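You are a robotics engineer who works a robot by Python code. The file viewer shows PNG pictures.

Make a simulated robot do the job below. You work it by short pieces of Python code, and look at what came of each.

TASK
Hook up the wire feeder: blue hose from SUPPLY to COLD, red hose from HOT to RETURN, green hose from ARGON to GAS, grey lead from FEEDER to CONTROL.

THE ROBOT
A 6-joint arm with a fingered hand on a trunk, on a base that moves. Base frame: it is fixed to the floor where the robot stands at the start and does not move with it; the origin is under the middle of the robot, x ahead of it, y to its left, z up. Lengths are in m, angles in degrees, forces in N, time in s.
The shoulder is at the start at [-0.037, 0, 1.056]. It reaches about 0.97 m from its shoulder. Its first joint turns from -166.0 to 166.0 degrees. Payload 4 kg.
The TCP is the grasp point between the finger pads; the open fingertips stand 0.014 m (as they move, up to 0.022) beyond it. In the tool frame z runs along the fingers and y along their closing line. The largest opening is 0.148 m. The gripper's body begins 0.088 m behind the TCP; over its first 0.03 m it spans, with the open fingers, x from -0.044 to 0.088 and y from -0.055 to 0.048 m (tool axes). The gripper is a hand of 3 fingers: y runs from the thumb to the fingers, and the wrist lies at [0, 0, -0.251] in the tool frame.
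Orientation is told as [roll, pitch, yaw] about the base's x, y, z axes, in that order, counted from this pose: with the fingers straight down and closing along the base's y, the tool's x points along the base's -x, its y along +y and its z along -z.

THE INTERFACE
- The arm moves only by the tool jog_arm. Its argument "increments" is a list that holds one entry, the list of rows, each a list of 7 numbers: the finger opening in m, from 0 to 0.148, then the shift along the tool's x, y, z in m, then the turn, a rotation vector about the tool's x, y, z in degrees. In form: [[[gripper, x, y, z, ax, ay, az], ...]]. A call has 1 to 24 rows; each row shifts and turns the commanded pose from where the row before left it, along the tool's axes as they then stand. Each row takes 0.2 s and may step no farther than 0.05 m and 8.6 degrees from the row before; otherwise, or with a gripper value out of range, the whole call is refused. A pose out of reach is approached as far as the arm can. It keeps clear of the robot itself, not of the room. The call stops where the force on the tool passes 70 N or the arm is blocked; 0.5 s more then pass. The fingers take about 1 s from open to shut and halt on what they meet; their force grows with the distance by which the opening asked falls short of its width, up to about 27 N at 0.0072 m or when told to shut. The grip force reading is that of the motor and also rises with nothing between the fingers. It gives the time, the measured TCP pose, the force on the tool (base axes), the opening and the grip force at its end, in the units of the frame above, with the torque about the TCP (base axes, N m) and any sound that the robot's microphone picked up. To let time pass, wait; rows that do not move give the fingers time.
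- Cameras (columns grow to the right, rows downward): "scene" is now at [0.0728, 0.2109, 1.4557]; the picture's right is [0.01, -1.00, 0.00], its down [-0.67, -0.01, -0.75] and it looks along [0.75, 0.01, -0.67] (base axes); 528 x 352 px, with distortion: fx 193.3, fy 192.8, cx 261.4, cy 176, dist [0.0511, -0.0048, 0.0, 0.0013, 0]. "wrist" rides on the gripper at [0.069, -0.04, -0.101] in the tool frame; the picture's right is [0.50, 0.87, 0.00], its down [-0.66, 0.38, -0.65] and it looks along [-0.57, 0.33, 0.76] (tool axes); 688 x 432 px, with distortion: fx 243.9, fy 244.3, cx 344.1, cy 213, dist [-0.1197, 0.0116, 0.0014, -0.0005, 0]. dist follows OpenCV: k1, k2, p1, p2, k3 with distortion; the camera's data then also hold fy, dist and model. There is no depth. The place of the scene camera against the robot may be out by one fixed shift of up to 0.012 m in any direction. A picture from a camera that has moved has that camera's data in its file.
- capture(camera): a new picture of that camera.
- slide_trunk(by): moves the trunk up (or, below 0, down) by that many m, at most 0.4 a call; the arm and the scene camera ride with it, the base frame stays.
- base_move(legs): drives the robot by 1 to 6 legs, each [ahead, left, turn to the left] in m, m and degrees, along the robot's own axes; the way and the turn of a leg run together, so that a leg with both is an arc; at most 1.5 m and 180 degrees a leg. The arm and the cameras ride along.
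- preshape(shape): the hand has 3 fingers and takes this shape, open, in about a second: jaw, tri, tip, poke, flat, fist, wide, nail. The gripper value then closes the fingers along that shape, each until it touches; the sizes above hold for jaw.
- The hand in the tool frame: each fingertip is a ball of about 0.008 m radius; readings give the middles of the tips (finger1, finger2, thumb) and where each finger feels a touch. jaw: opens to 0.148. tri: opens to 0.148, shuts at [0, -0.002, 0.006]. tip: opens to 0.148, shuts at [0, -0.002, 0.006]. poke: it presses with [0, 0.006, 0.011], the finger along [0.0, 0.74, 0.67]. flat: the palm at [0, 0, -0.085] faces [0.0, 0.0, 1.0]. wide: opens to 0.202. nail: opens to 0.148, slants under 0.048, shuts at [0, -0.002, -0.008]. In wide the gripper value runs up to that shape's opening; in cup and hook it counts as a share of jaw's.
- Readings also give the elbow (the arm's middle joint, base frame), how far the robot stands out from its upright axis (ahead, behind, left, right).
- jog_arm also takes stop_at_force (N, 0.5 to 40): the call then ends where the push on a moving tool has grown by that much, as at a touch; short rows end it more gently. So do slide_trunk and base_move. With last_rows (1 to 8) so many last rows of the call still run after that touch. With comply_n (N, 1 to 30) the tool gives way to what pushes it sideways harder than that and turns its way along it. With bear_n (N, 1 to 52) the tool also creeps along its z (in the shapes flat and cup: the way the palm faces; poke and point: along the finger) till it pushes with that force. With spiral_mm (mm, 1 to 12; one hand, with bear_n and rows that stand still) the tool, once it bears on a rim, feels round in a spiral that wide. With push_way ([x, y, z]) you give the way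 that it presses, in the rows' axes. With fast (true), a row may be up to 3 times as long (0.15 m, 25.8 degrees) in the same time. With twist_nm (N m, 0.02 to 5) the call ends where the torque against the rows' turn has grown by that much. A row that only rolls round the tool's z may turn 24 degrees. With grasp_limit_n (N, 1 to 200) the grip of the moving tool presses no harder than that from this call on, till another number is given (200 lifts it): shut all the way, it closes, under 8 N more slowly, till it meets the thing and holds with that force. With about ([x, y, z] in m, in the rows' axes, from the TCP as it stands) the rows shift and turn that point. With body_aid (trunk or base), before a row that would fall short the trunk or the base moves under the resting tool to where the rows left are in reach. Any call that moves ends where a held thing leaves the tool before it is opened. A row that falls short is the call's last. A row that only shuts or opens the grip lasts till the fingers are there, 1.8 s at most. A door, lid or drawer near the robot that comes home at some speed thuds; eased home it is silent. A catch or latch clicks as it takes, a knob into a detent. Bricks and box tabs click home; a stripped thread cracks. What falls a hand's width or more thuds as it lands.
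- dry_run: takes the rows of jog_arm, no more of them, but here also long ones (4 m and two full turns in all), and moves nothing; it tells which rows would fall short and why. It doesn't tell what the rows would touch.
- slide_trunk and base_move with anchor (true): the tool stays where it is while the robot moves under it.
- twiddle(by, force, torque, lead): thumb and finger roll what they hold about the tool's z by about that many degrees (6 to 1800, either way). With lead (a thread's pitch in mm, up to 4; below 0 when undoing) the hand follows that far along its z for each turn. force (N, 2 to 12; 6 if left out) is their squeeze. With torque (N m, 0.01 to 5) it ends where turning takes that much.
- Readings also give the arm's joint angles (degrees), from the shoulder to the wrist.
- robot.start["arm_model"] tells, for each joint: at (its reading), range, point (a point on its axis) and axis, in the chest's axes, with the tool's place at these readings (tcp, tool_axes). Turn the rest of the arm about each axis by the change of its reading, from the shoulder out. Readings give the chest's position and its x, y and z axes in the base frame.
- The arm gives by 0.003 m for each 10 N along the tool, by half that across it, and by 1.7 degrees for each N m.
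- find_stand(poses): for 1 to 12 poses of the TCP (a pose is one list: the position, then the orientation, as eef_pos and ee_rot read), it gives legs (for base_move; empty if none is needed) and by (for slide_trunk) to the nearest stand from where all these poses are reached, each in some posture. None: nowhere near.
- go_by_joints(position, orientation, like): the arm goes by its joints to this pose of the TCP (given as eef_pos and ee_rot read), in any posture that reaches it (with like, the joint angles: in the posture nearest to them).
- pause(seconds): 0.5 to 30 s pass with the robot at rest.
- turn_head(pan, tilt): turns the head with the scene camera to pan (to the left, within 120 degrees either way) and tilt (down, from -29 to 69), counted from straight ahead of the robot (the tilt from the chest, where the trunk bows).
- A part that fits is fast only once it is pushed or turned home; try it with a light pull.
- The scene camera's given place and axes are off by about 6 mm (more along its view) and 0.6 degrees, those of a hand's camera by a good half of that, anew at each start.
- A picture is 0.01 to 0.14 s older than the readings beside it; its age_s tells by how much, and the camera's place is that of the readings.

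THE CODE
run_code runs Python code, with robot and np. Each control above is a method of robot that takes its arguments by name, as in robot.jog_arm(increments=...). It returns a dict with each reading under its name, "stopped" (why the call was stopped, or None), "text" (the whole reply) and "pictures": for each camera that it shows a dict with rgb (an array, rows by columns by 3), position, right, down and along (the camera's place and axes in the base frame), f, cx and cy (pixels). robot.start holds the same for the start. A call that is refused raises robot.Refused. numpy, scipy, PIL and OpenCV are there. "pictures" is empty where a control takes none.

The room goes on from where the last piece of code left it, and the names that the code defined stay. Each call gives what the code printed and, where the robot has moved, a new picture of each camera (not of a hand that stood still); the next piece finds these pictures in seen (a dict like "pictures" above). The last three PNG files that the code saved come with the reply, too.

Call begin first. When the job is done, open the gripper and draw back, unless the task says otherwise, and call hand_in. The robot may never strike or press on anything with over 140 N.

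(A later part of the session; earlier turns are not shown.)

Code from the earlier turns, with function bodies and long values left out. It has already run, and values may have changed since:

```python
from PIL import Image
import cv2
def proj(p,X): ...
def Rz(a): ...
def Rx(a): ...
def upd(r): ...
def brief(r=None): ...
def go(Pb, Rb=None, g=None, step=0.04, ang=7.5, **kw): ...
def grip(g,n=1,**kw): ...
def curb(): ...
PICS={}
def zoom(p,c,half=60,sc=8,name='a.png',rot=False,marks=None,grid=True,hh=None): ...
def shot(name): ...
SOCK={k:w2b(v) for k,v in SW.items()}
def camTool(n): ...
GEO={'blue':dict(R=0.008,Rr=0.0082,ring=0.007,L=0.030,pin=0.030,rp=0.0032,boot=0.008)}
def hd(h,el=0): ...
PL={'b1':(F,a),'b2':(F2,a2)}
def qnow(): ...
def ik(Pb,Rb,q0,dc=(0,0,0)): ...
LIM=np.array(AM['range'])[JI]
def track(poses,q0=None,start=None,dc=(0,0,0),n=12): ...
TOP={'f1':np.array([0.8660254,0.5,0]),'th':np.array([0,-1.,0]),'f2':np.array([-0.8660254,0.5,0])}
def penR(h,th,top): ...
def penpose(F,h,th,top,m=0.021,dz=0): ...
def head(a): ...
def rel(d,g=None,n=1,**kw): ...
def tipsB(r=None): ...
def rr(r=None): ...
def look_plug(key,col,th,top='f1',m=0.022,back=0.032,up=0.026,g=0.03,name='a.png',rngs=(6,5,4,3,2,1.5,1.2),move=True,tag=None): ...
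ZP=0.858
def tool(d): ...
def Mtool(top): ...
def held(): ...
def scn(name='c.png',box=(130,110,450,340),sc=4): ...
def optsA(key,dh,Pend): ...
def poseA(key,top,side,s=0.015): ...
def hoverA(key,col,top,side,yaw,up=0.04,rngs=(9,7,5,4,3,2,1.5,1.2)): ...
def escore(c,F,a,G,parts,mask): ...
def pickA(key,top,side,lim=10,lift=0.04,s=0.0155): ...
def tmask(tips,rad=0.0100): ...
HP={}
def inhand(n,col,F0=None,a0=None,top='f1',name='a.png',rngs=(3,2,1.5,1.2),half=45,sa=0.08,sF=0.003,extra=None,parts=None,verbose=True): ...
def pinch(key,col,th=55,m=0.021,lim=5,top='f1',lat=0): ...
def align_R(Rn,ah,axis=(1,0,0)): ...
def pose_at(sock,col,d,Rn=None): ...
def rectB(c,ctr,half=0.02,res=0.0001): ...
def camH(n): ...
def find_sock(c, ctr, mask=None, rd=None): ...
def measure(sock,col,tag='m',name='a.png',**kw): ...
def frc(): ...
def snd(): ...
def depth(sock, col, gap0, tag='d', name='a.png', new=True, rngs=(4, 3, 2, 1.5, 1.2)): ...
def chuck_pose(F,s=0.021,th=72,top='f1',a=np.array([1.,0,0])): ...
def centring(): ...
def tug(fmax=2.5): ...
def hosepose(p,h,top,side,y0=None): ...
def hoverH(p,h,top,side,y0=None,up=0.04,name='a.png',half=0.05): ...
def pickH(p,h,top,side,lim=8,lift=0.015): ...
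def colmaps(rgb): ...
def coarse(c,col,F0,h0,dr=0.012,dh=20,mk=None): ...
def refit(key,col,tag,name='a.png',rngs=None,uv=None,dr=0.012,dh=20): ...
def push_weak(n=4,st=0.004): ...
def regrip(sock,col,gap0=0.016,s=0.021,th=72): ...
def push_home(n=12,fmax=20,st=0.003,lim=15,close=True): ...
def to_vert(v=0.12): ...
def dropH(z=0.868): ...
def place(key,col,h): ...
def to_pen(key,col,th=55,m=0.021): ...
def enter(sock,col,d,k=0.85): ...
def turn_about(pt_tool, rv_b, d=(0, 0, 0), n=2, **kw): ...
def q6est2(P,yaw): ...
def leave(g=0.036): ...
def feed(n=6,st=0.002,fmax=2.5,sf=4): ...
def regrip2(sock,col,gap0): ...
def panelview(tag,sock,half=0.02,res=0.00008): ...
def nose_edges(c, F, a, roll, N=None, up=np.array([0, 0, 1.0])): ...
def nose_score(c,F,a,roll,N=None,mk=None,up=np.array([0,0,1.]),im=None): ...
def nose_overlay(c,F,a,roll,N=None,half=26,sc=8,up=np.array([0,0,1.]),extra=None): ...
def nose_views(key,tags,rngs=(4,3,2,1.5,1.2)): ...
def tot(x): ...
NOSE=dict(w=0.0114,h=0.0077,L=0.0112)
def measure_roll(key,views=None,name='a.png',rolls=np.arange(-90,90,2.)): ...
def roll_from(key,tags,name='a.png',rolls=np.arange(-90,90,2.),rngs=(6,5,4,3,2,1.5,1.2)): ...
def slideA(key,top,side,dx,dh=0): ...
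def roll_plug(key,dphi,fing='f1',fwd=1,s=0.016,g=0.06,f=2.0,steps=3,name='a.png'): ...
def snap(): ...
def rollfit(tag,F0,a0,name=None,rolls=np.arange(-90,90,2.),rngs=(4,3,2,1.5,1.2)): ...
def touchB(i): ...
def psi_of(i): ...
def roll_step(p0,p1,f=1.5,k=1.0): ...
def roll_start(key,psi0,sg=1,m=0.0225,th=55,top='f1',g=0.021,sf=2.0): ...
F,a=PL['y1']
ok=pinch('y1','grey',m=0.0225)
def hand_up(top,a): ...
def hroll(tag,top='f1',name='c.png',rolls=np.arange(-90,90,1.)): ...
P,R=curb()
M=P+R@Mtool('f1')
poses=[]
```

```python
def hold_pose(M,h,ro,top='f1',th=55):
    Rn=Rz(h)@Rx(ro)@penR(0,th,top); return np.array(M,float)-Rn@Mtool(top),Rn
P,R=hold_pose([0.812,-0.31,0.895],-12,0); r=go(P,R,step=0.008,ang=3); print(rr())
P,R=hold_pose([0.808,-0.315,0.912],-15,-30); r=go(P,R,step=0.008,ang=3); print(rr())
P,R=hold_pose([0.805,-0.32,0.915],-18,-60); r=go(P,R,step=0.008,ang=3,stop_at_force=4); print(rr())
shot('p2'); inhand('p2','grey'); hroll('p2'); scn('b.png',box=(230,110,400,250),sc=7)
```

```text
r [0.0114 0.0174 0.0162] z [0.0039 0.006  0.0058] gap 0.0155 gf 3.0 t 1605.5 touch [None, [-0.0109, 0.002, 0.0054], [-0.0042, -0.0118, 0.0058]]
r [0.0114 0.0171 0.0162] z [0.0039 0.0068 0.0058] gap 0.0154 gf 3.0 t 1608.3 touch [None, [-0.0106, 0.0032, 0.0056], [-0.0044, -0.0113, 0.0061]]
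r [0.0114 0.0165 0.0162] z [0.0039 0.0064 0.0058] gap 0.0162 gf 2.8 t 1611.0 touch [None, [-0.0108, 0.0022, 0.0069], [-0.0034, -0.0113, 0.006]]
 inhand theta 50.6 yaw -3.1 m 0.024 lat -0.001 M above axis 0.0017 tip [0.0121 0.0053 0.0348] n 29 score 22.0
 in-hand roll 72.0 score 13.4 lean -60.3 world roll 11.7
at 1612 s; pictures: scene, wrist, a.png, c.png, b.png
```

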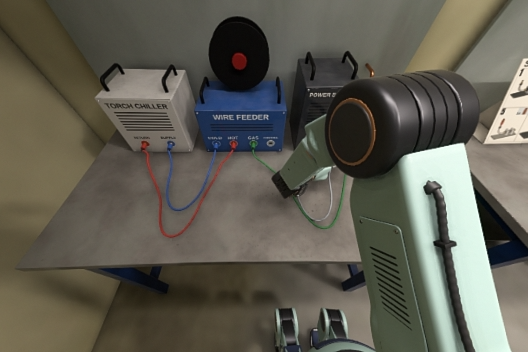

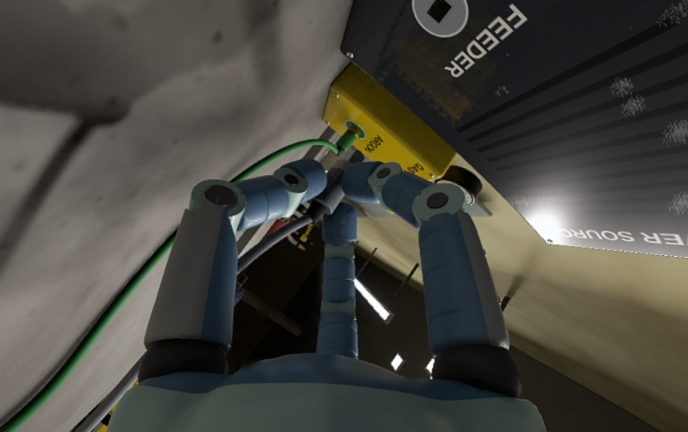

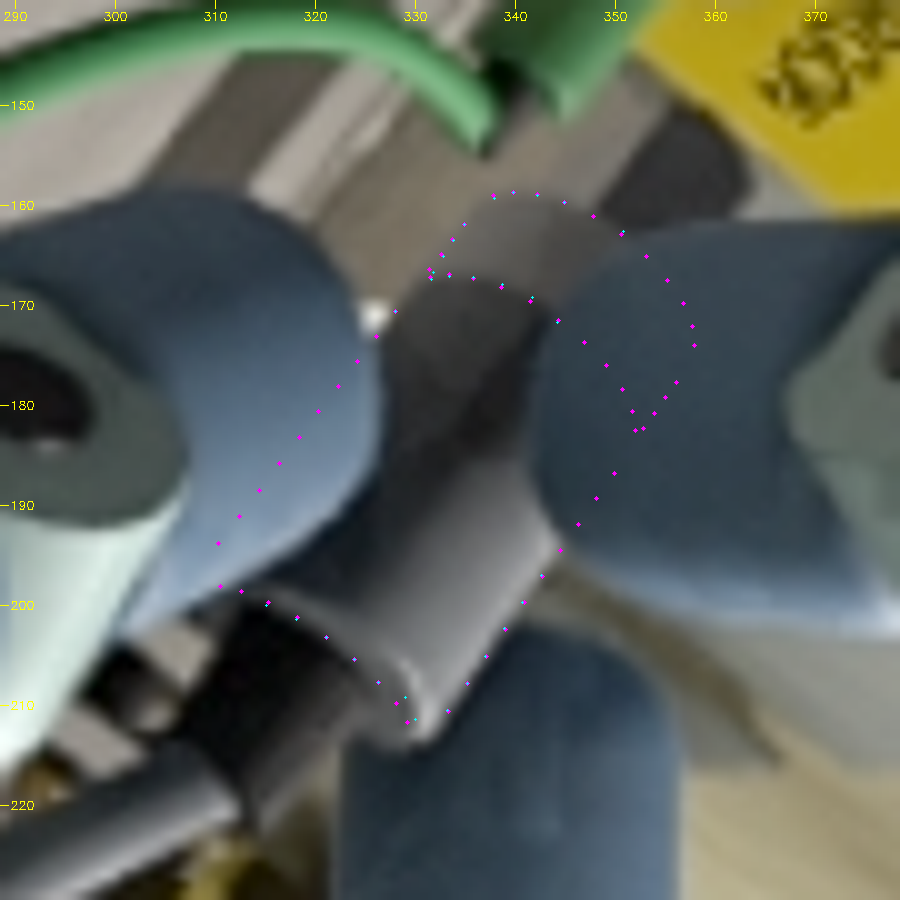

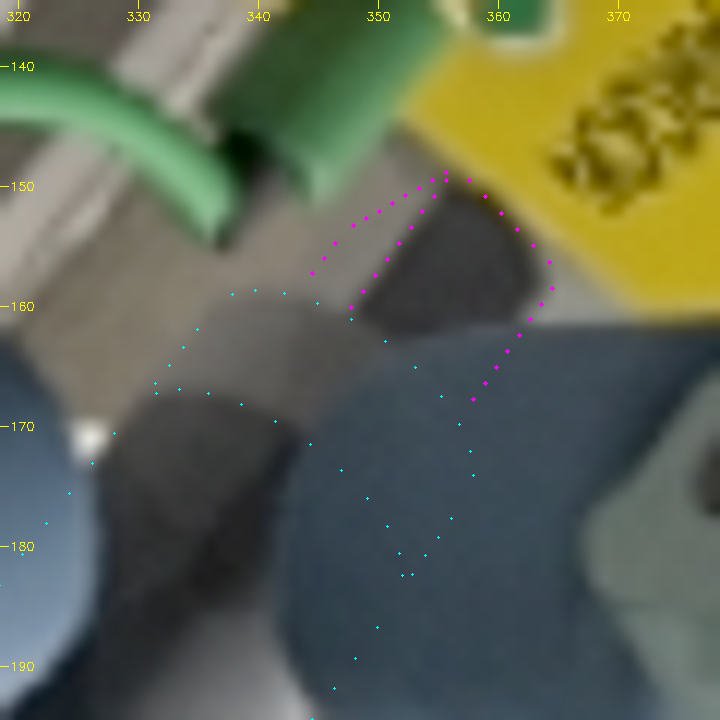

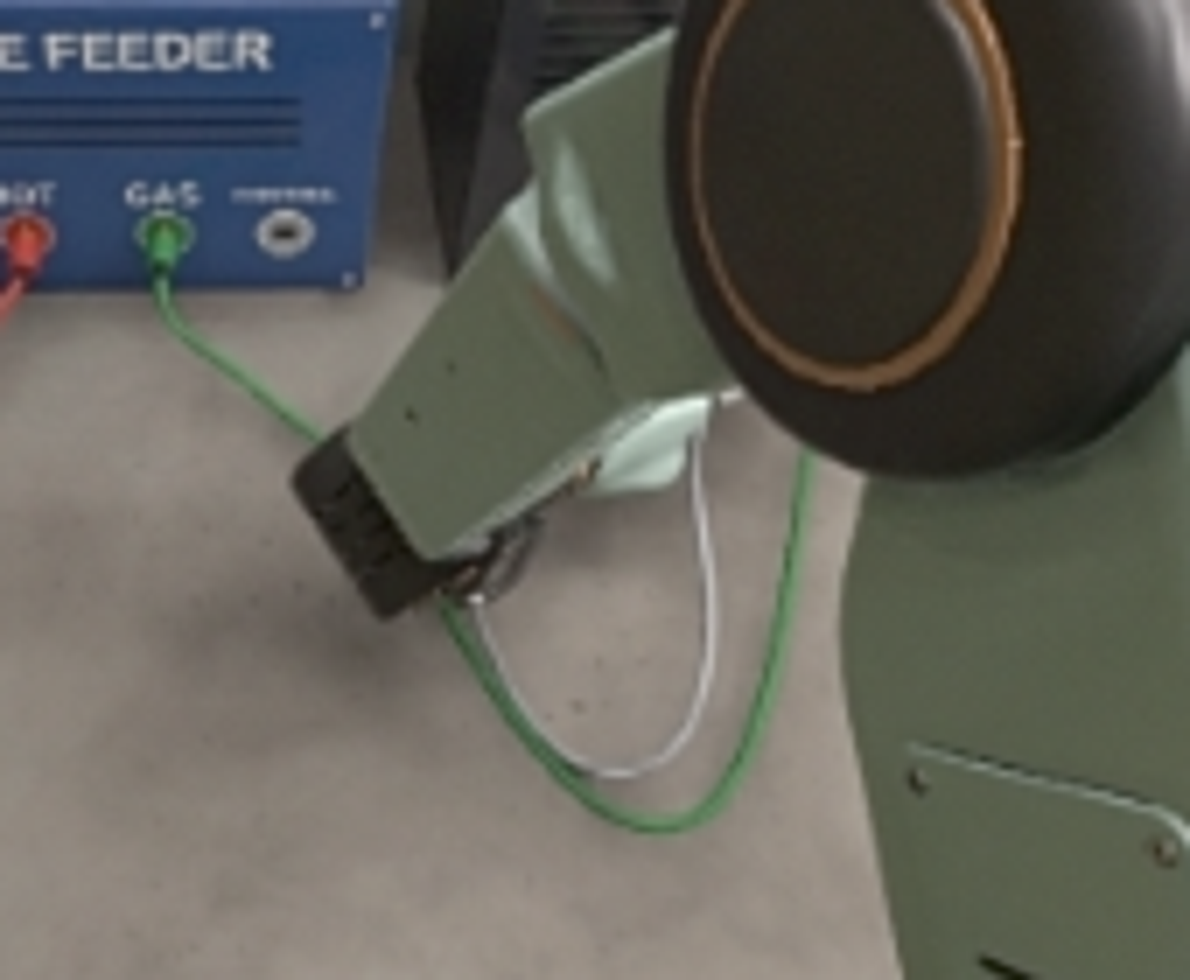

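```python
r=upd(robot.pause(seconds=30)); print(rr()); shot('p3'); inhand('p3','grey',name=None); hroll('p3',name=None)
P,R=hold_pose([0.808,-0.315,0.905],-22,-30); r=go(P,R,step=0.012,ang=5); 
P,R=hold_pose([0.812,-0.312,0.872],-26,-4); r=go(P,R,step=0.012,ang=5); print(rr())
r=rel([0,0,-0.016],n=8,stop_at_force=2); print(tipsB()); shot('p4'); inhand('p4','grey',name=None); hroll('p4',name=None)
P,R=curb(); Fw=P+R@HP['F']; aw=R@HP['a']; PL['y1']=(np.array([Fw[0],Fw[1],ZP]),hd(head(aw))); print(PL['y1'],head(aw))
r=rel([0,0,0.0008]); r=grip(0.028,3); shot('Y5'); F,a,ro,o5=rollfit('Y5',*PL['y1'])
r=rel([0,0,0.02],n=4); PL['y1']=(F,a); look_plug('y1','grey',55,m=0.022,tag='Y6'); F,a,ro,o6=rollfit('Y6',*PL['y1'])
Image.fromarray(np.hstack([o5,o6])).save('b.png')
```

```text
r [0.0114 0.0165 0.0162] z [0.0039 0.0064 0.0058] gap 0.0163 gf 2.9 t 1641.5 touch [None, [-0.0105, 0.0024, 0.007], [-0.0041, -0.011, 0.006]]
 inhand theta 50.2 yaw -2.3 m 0.0239 lat -0.0005 M above axis 0.0018 tip [0.0119 0.0059 0.0347] n 28 score 22.3
 in-hand roll 73.0 score 13.3 lean -60.3 world roll 12.7
r [0.0114 0.0165 0.0162] z [0.0039 0.0064 0.0058] gap 0.0163 gf 2.6 t 1645.5 touch [None, [-0.0113, 0.0035, 0.0061], [-0.0043, -0.011, 0.0069]]
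STOP stopped in row 8: the force on the tool changed by as much as was asked; the commanded pose now lies on the row's line, as far along as the tool got
[[ 0.8221 -0.3153  0.8765]
 [ 0.8068 -0.3259  0.8608]
 [ 0.8179 -0.3002  0.8593]]
 inhand theta 54.9 yaw -2.1 m 0.0246 lat -0.0009 M above axis 0.0023 tip [0.0101 0.0051 0.0366] n 28 score 20.3
 in-hand roll 74.0 score 9.3 lean -4.2 world roll 69.8
(array([ 0.8348, -0.3231,  0.858 ]), array([ 0.9144, -0.4048,  0.    ])) -23.87553320623041
Y5 F [ 0.8357 -0.3191  0.8579] h -12.5 roll 70.0 12.7
y1 F [ 0.8385 -0.32    0.858 ] head -14.7 score 20.9
Y6 F [ 0.8386 -0.3201  0.8579] h -14.6 roll 60.0 15.3
at 1654 s; pictures: scene, wrist, a.png, b.png
```

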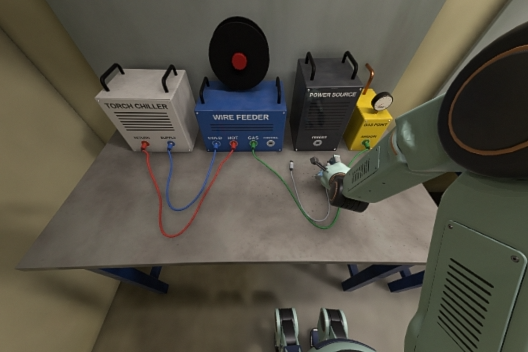

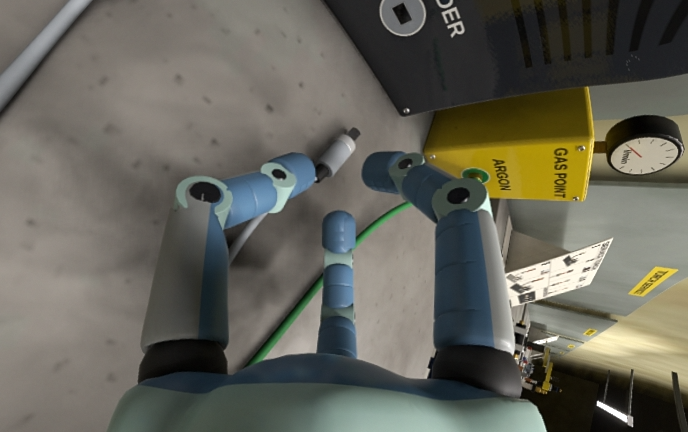

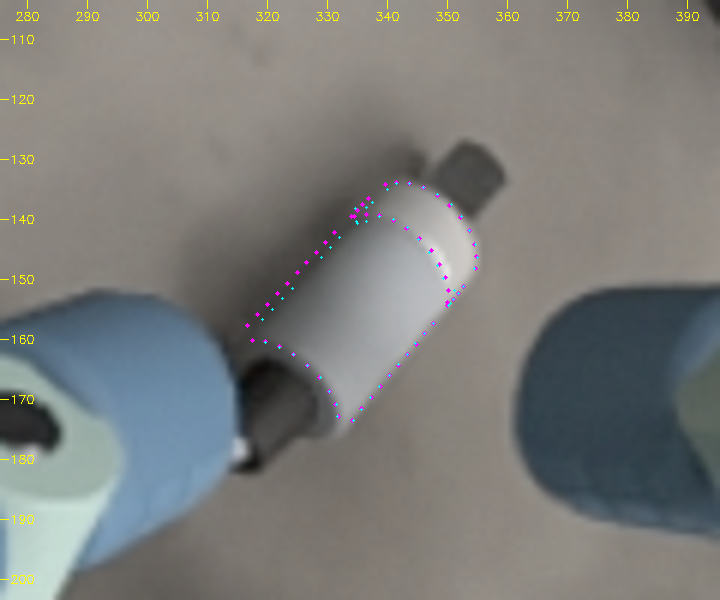

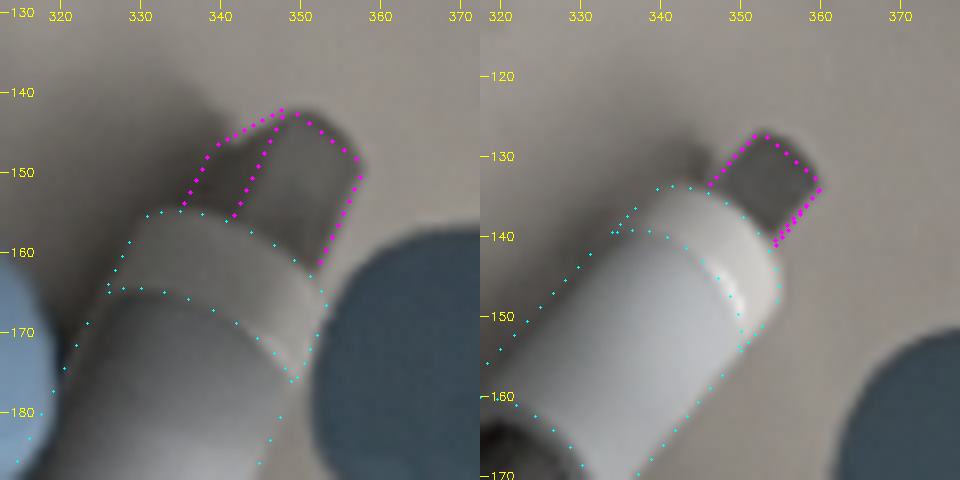

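```python
F,a=PL['y1']
for h,th in ((-20,55),(-22,55),(-22,50),(-18,50)):
    Pp,Rp=penpose([F[0],F[1],0.86],h,th,'th',0.022); print(h,th,ik(Pp,Rp,[3,26,126,8,-38,170])[0].round())
P,R=curb(); Pp,Rp=penpose([F[0],F[1],ZP],-23,55,'th',0.022)
P1=np.array([0.79,-0.305,0.94]); track([(P1,penR(-23,55,'f1')),(P1,Rp),(Pp+[0,0,0.026]-hd(-23)*0.032,Rp),(Pp,Rp)])
r=go(P1,penR(-23,55,'f1'),step=0.02); r=go(P1,Rp); print(qnow())
r=go(Pp+[0,0,0.026]-hd(-23)*0.032,Rp,g=0.03,step=0.02); print(qnow(),curb()[0]-(Pp+[0,0,0.026]-hd(-23)*0.032))
shot('Y7'); refit('y1','grey','Y7',rngs=(6,5,4,3,2,1.5,1.2)); rollfit('Y7',*PL['y1'],name='b.png');
```

```text
-20 55 [ -2.  27. 125.  29. -39. 169.]
-22 55 [ -4.  27. 124.  34. -39. 167.]
-22 50 [ -3.  26. 122.  38. -31. 162.]
-18 50 [ -1.  25. 123.  29. -30. 166.]
q [ -5.  15. 129.  44. -34.  38.] margin [159.  98.  14. 120.  76. 118.] min|q5| 34 err 0.0 elbow [ 0.42 -0.24  1.38] wrist [ 0.6  -0.22  1.08]
q [ -5.  15. 129.  44. -34. 158.] margin [159.  99.  18. 120.  81.  14.] min|q5| 34 err 0.0 elbow [ 0.42 -0.24  1.38] wrist [ 0.6  -0.22  1.08]
q [ -6.  22. 129.  39. -40. 165.] margin [158.  96.  18. 121.  75.   7.] min|q5| 35 err 0.0 elbow [ 0.45 -0.24  1.35] wrist [ 0.6  -0.22  1.04]
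q [ -4.  28. 124.  36. -39. 166.] margin [158.  90.  18. 126.  75.   6.] min|q5| 39 err 0.0 elbow [ 0.48 -0.24  1.33] wrist [ 0.63 -0.23  1.01]
[ -5.4  15.2 128.9  43.8 -34.4 157.9]
[ -6.3  21.7 129.3  38.8 -39.5 164.6] [0.0001 0.0012 0.0003]
y1 F [ 0.8387 -0.3205  0.8577] head -15.6 score 24.5
Y7 F [ 0.839  -0.3205  0.8575] h -15.6 roll 56.0 16.7
at 1660 s; pictures: scene, wrist, a.png, b.png
```

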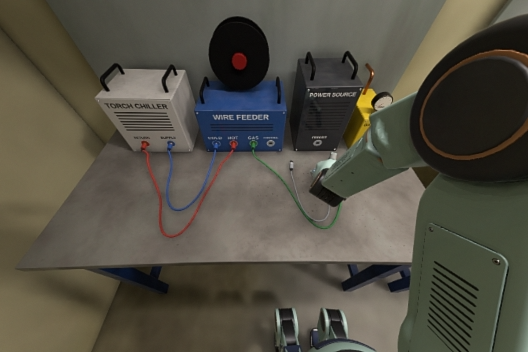

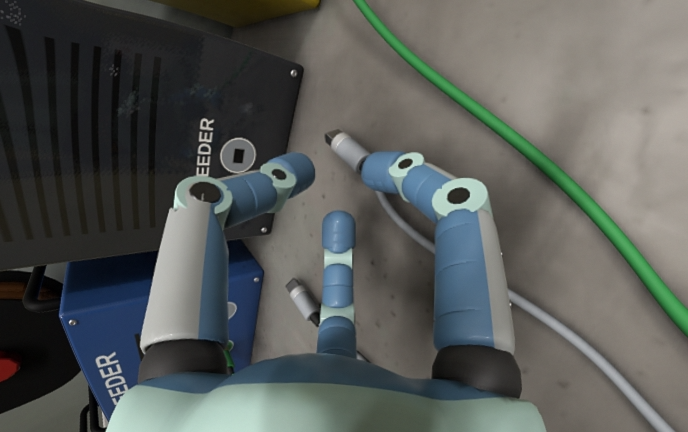

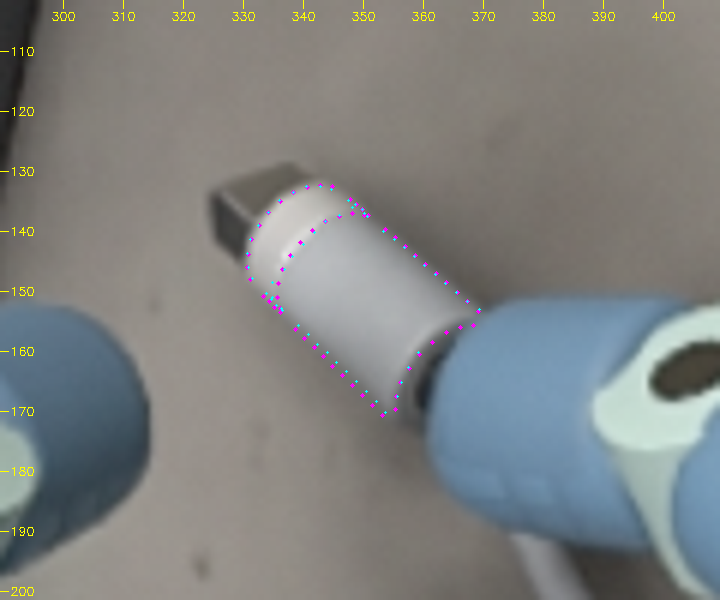

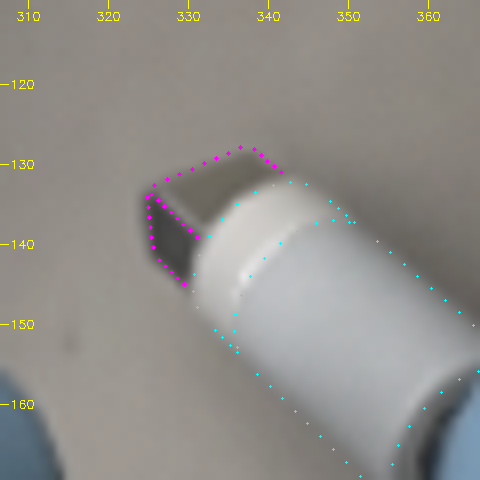

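```python
def pinch2(key,col,h,top='th',th=55,m=0.0225,lim=5,lean=0,lat=0.0):
    F,a=PL[key]; C=np.array([F[0],F[1],0.860])-m*hd(head(a))+lat*hd(head(a)+90); P,R=hold_pose(C,h,lean,top,th); sd=[i for i in range(3) if i!={'f1':0,'f2':1,'th':2}[top]]
    r=go(P+[0,0,0.024],R,g=0.021,step=0.02); r=upd(robot.pause(seconds=0.8)); T=tipsB(); off=(T[sd].mean(0)-C); print('side mid off',off.round(4),qnow())
    r=rel([-off[0],-off[1],-0.016],n=4,stop_at_force=3)
    if r['stopped']: brief(); return False
    r=rel([0,0,-0.012],n=8,stop_at_force=3); print(tipsB()); print(rr())
    if tipsB()[sd,2].min()>0.8622: print('too high'); return False
    r=grip(0.021,3,bear_n=4,push_way=tool([0,0,-1]),grasp_limit_n=lim)
    r=grip(0.012,4,grasp_limit_n=lim,bear_n=4,push_way=tool([0,0,-1])); print(rr())
    P,R=curb(); HP.update(F=R.T@(F-P),a=R.T@a)
    shot('p0'); inhand('p0',col,top=top,name='b.png',rngs=(5,4,3,2,1.5,1.2)); hroll('p0',top,name=None)
    r=rel([0,0,0.012],n=3); shot('p1'); print(rr()); inhand('p1',col,top=top); hroll('p1',top)
    return held()
print(pinch2('y1','grey',-21,m=0.0215))
```

```text
side mid off [-0.001  -0.0005  0.0249] [ -2.5  23.5 124.8  33.3 -35.8 165.3]
STOP stopped in row 8: the force on the tool changed by as much as was asked; the commanded pose now lies on the row's line, as far along as the tool got
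[[ 0.8129 -0.3298  0.8604]
 [ 0.825  -0.3003  0.8594]
 [ 0.8335 -0.3207  0.8807]]
r [0.0182 0.0176 0.018 ] z [0.0049 0.006  0.0062] gap 0.0213 gf 0.0 t 1665.4 touch [[0.0178, 0.0153, 0.0101], [-0.0169, 0.0155, 0.0108], None]
r [0.0165 0.0142 0.0115] z [0.0048 0.0054 0.0043] gap 0.0158 gf 5.0 t 1667.5 touch [[0.01, 0.006, 0.0054], [-0.0079, 0.0057, 0.0058], [-0.0004, -0.0062, 0.008]]
 inhand theta 54.5 yaw -5.1 m 0.0211 lat -0.0024 M above axis 0.0013 tip [-0.0024 -0.0127  0.0324] n 28 score 25.0
 in-hand roll 65.0 score 6.2 lean 0.1 world roll 65.1
r [0.0165 0.0142 0.0115] z [0.0048 0.0054 0.0043] gap 0.0158 gf 5.6 t 1669.4 touch [[0.0095, 0.0056, 0.0043], [-0.0073, 0.0049, 0.0059], [-0.0001, -0.0053, 0.0076]]
 inhand theta 54.3 yaw -5.2 m 0.021 lat -0.0023 M above axis 0.0012 tip [-0.0023 -0.0128  0.0322] n 29 score 23.9
 in-hand roll 69.0 score 6.7 lean 0.0 world roll 69.0
True
at 1669 s; pictures: scene, wrist, b.png, a.png, c.png
```

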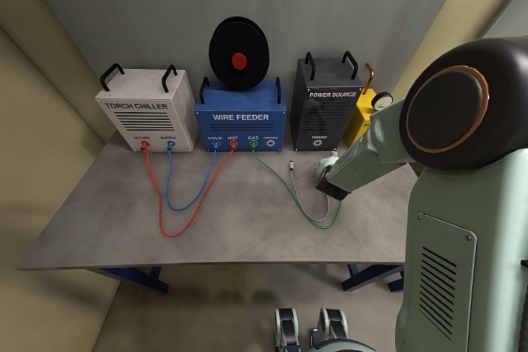

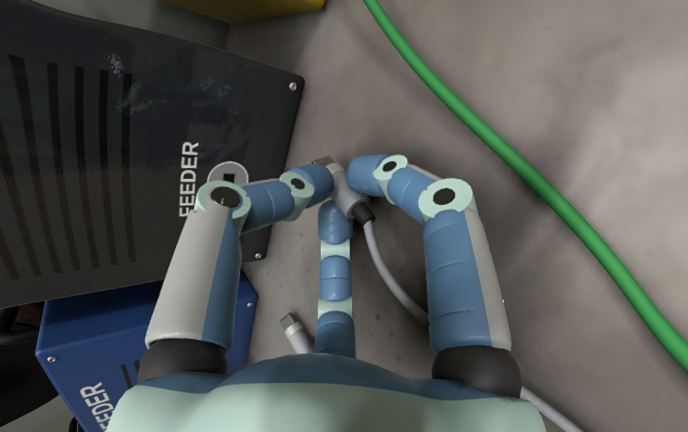

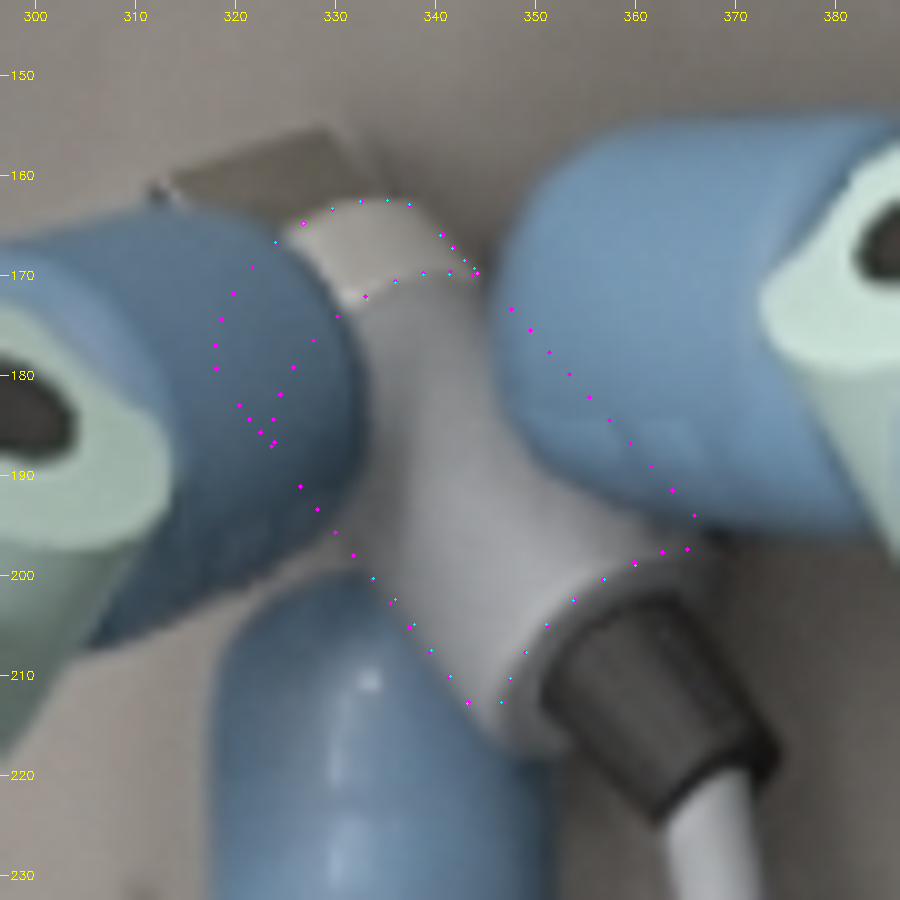

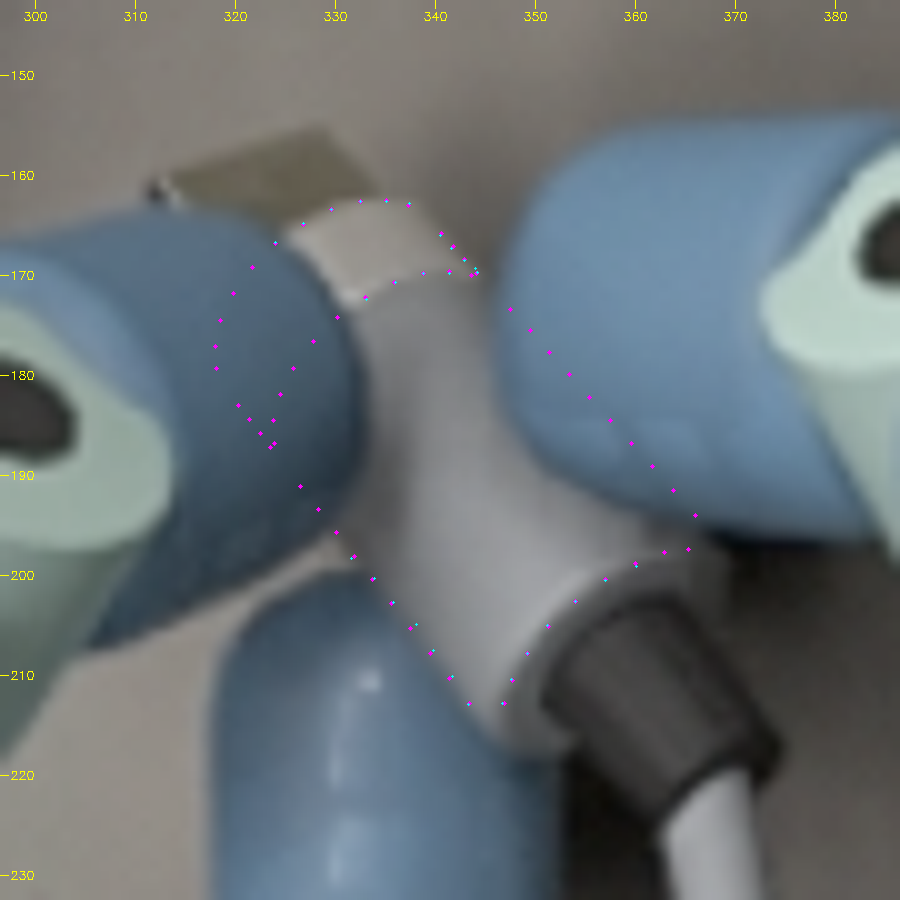

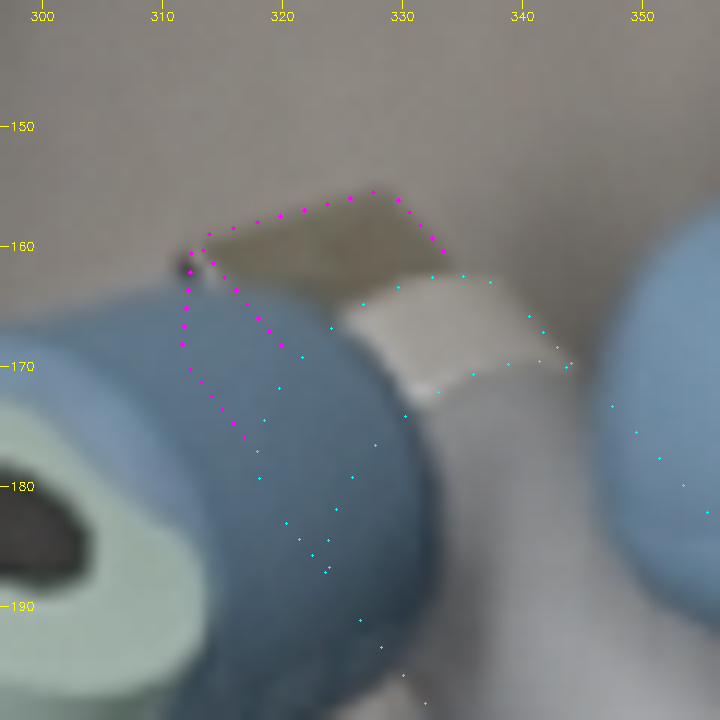

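```python
def lean_pose(sock,d,lean,top='th',dz=0,dv=0):
    P,R=pose_at(sock,'grey',d,Rn=Rx(lean)@penR(0,55,top)); return P+[0,dv,dz],R
P1,R1=hold_pose([0.815,-0.31,0.895],-18,-10,'th'); P2,R2=hold_pose([0.825,-0.298,0.912],-8,-40,'th'); P3,R3=lean_pose('FEEDER',0.032,-65,dz=0.010)
track([(P1,R1),(P2,R2),(P3,R3),lean_pose('FEEDER',-0.01,-65),lean_pose('FEEDER',-0.01,-75)])
r=go(P1,R1,step=0.008,ang=3); print(rr())
r=go(P2,R2,step=0.008,ang=3); print(rr())
r=go(P3,R3,step=0.008,ang=3,stop_at_force=4); print(rr(),frc())
d,aw=measure('FEEDER','grey',top='th'); hroll('m','th'); scn('b.png',box=(230,110,400,250),sc=7);
```

```text
q [ -6.  23. 124.  43. -37. 148.] margin [158.  92.  23. 121.  78.   6.] min|q5| 37 err 0.0 elbow [ 0.46 -0.24  1.35] wrist [ 0.63 -0.22  1.05]
q [-12.  26. 121.  55. -51. 112.] margin [152.  92.  23. 109.  64.  28.] min|q5| 38 err 0.0 elbow [ 0.47 -0.22  1.33] wrist [ 0.64 -0.17  1.03]
q [-16.  38. 115.  53. -71.  98.] margin [148.  80.  26. 109.  44.  61.] min|q5| 53 err 0.0 elbow [ 0.52 -0.19  1.28] wrist [ 0.65 -0.14  0.96]
q [-15.  42. 106.  53. -68.  94.] margin [148.  76.  33. 111.  44.  74.] min|q5| 68 err 0.0 elbow [ 0.54 -0.19  1.25] wrist [ 0.69 -0.14  0.95]
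q [-15.  46. 105.  53. -75.  88.] margin [149.  72.  41. 111.  40.  78.] min|q5| 69 err 0.0 elbow [ 0.55 -0.18  1.23] wrist [ 0.69 -0.13  0.92]
r [0.0165 0.0142 0.0115] z [0.0048 0.0054 0.0043] gap 0.0160 gf 5.2 t 1670.8 touch [[0.0091, 0.0059, 0.0055], [-0.0069, 0.005, 0.0065], [0.0002, -0.0061, 0.0074]]
r [0.0165 0.0142 0.0115] z [0.0048 0.0054 0.0043] gap 0.0160 gf 4.6 t 1673.5 touch [[0.009, 0.0066, 0.0054], [-0.0078, 0.0049, 0.006], [-0.0001, -0.006, 0.008]]
r [0.0165 0.0142 0.0115] z [0.0048 0.0054 0.0043] gap 0.0160 gf 5.3 t 1675.8 touch [[0.0095, 0.0061, 0.0049], [-0.0073, 0.0045, 0.0065], [0.0003, -0.0062, 0.0073]] [-0.2  0.2 -0.3]
 inhand theta 55.3 yaw -4.1 m 0.0202 lat -0.0016 M above axis 0.0003 tip [-0.0013 -0.0126  0.0315] n 30 score 26.7
 hole [ 0.9162 -0.2822  0.9012] rd 0.01423 n 48 | hole-tip [ 0.0307 -0.0004 -0.0093] axis yaw -1.6 el 0.4 F [-0.3  0.  -0.3] gf 5.2
 in-hand roll 65.0 score 7.7 lean -64.8 world roll 0.2
at 1676 s; pictures: scene, wrist, a.png, c.png, b.png
```

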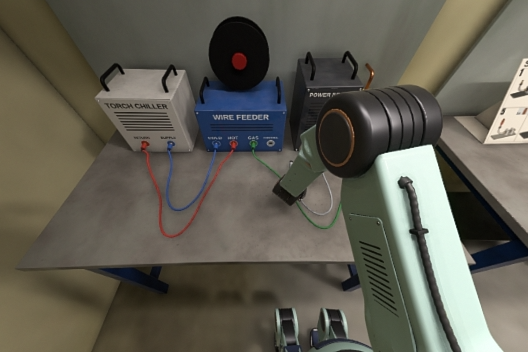

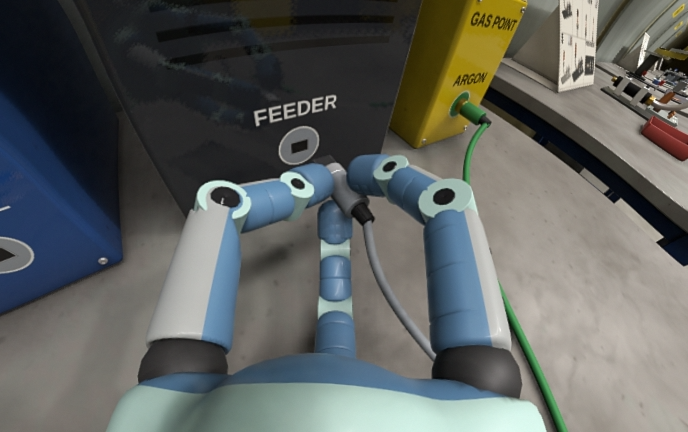

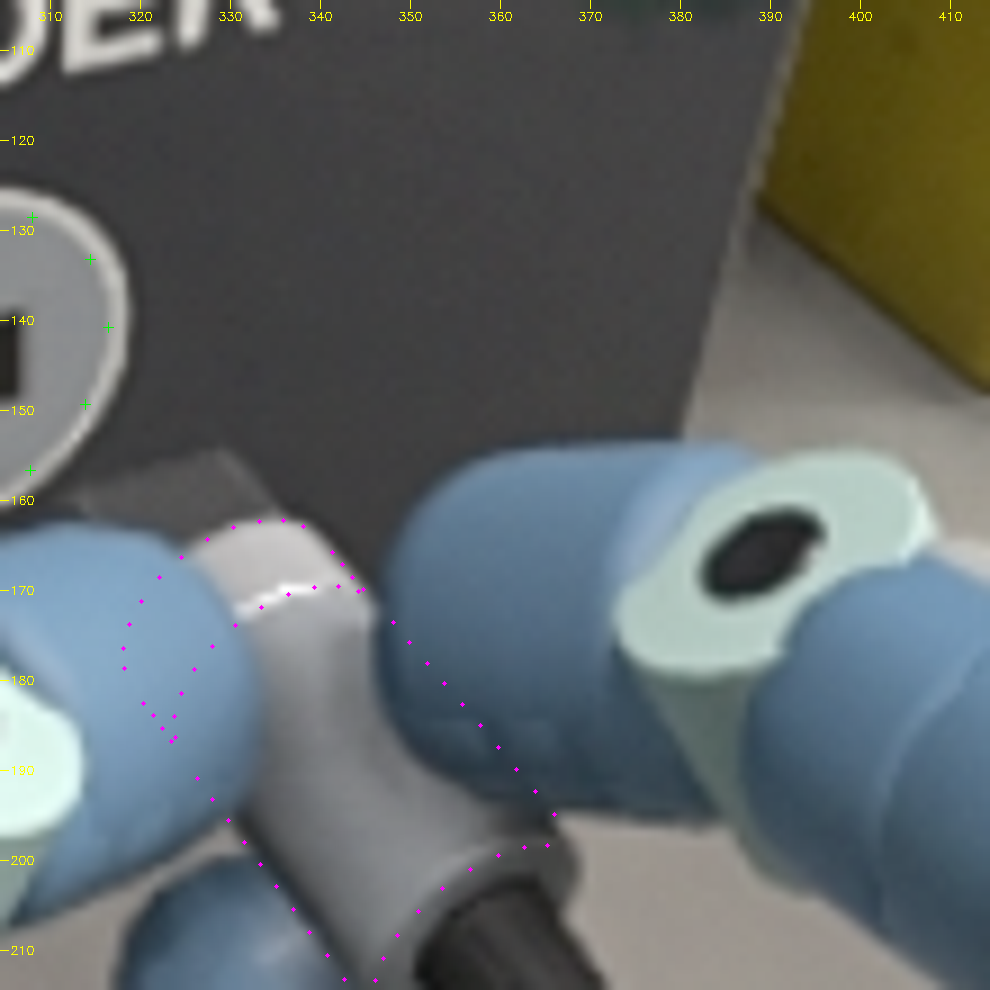

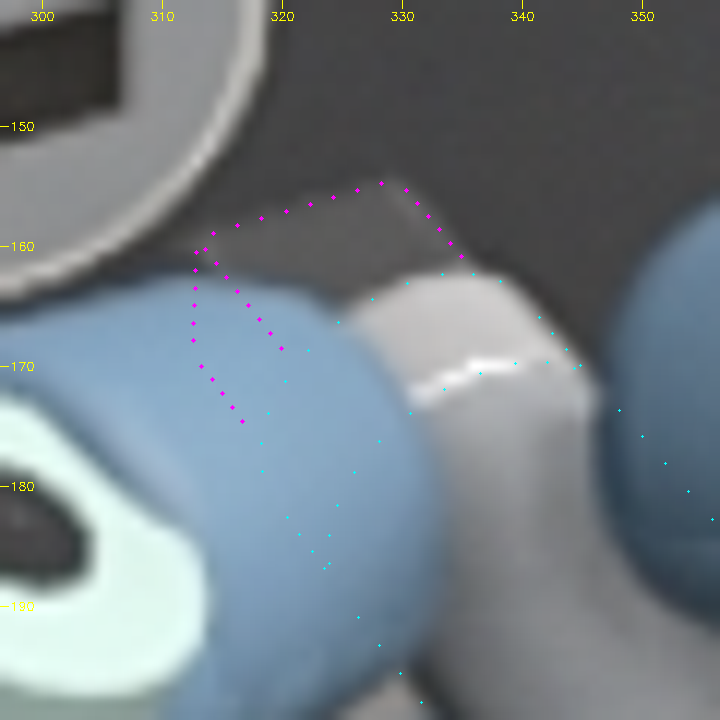

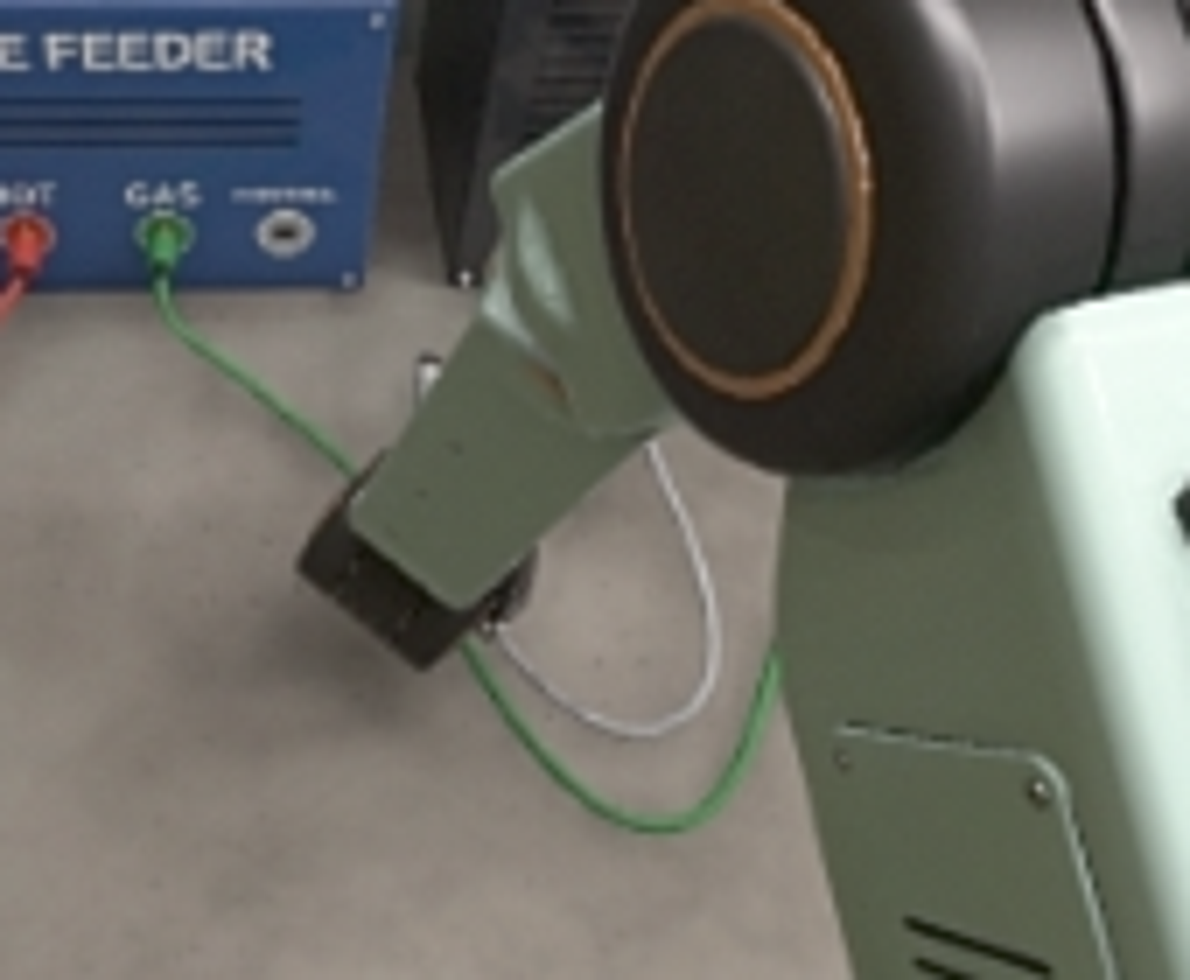

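```python
def sockview(tag='m',top='th',name='a.png',half=32,sc=14,draw=True):
    c,Pt,Rt=camH(tag); H=HP['H']; q=dict(c); q['rgb']=(255*(c['rgb']/255.)**0.65).astype(np.uint8)
    cc=(proj(c,H[None])[0]+proj(c,HP['tip'][None])[0])/2
    im=zoom(q,cc,half,sc,None,hh=half); x0,y0=int(round(cc[0]-half)),int(round(cc[1]-half)); f=lambda u:(int(round((u[0]-x0+.5)*sc)),int(round((u[1]-y0+.5)*sc)))
    raw=im.copy()
    K4=np.array([[0,1,1],[0,-1,1],[0,-1,-1],[0,1,-1]])
    for u in proj(c,H+K4*[0,0.0063,0.0043]): cv2.drawMarker(im,f(u),(0,255,0),cv2.MARKER_CROSS,10,1)
    a=HP['a']; Pn,_,_=nose_edges(camTool(tag),HP['F'],a,HP['roll'],NOSE,hand_up(top,a))
    for u in proj(camTool(tag),Pn): cv2.circle(im,f(u),2,(255,0,255),-1)
    Image.fromarray(np.hstack([raw,im])).save(name)
r=rel([d[0]-0.010,d[1],d[2]],n=5,stop_at_force=3); print(frc())
d,aw=measure('FEEDER','grey',top='th',name=None); hroll('m','th',name=None); sockview()
```

```text
[-0.3 -0.4 -0.1]
 inhand theta 55.6 yaw -4.2 m 0.0202 lat -0.0016 M above axis 0.0003 tip [-0.0013 -0.0125  0.0316] n 30 score 26.4
 hole [ 0.9162 -0.2823  0.9008] rd 0.01445 n 31 | hole-tip [0.0106 0.0015 0.0001] axis yaw -1.8 el 0.3 F [-0.1  0.3 -0.4] gf 4.8
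 in-hand roll 65.0 score 8.2 lean -64.8 world roll 0.2
at 1678 s; pictures: scene, wrist, a.png
```

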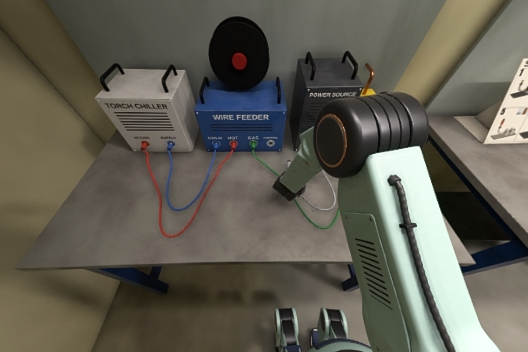

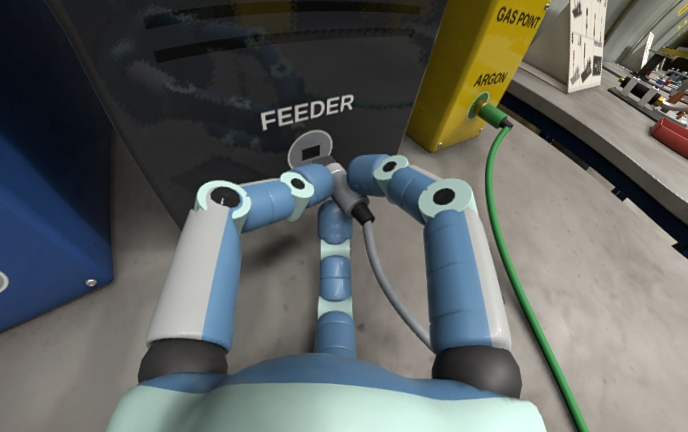

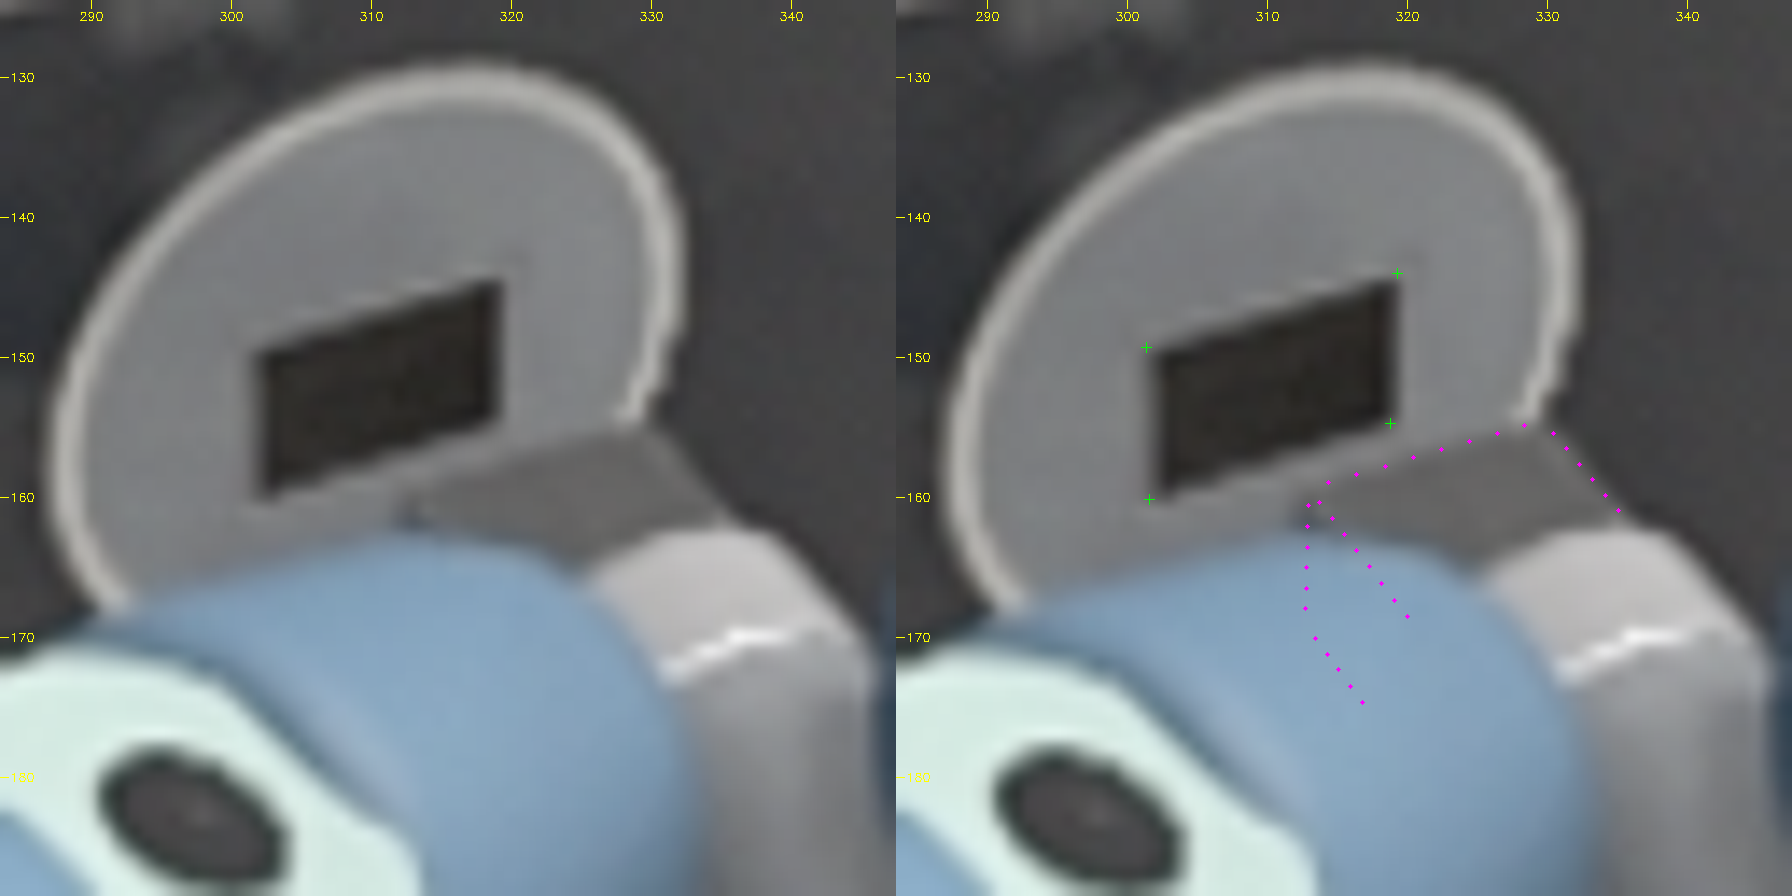

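```python
tipT=HP['F']+GEO['grey']['pin']*HP['a']
r=turn_about(tipT,[0,0,1.5],d=[d[0]-0.0035,d[1],d[2]],n=4,stop_at_force=3); print(frc())
d,aw=measure('FEEDER','grey',top='th',name=None); hroll('m','th',name=None); sockview()
```

```text
[ 0.2  0.2 -0.2]
 inhand theta 55.7 yaw -4.3 m 0.02 lat -0.0015 M above axis 0.0001 tip [-0.0013 -0.0125  0.0314] n 30 score 26.2
 hole [ 0.9162 -0.2822  0.9001] rd 0.01443 n 29 | hole-tip [ 0.004  -0.0001  0.0002] axis yaw -0.3 el 0.2 F [-0.4 -0.2 -0.2] gf 5.0
 in-hand roll 83.0 score 9.7 lean -64.9 world roll 18.1
at 1680 s; pictures: scene, wrist, a.png
```

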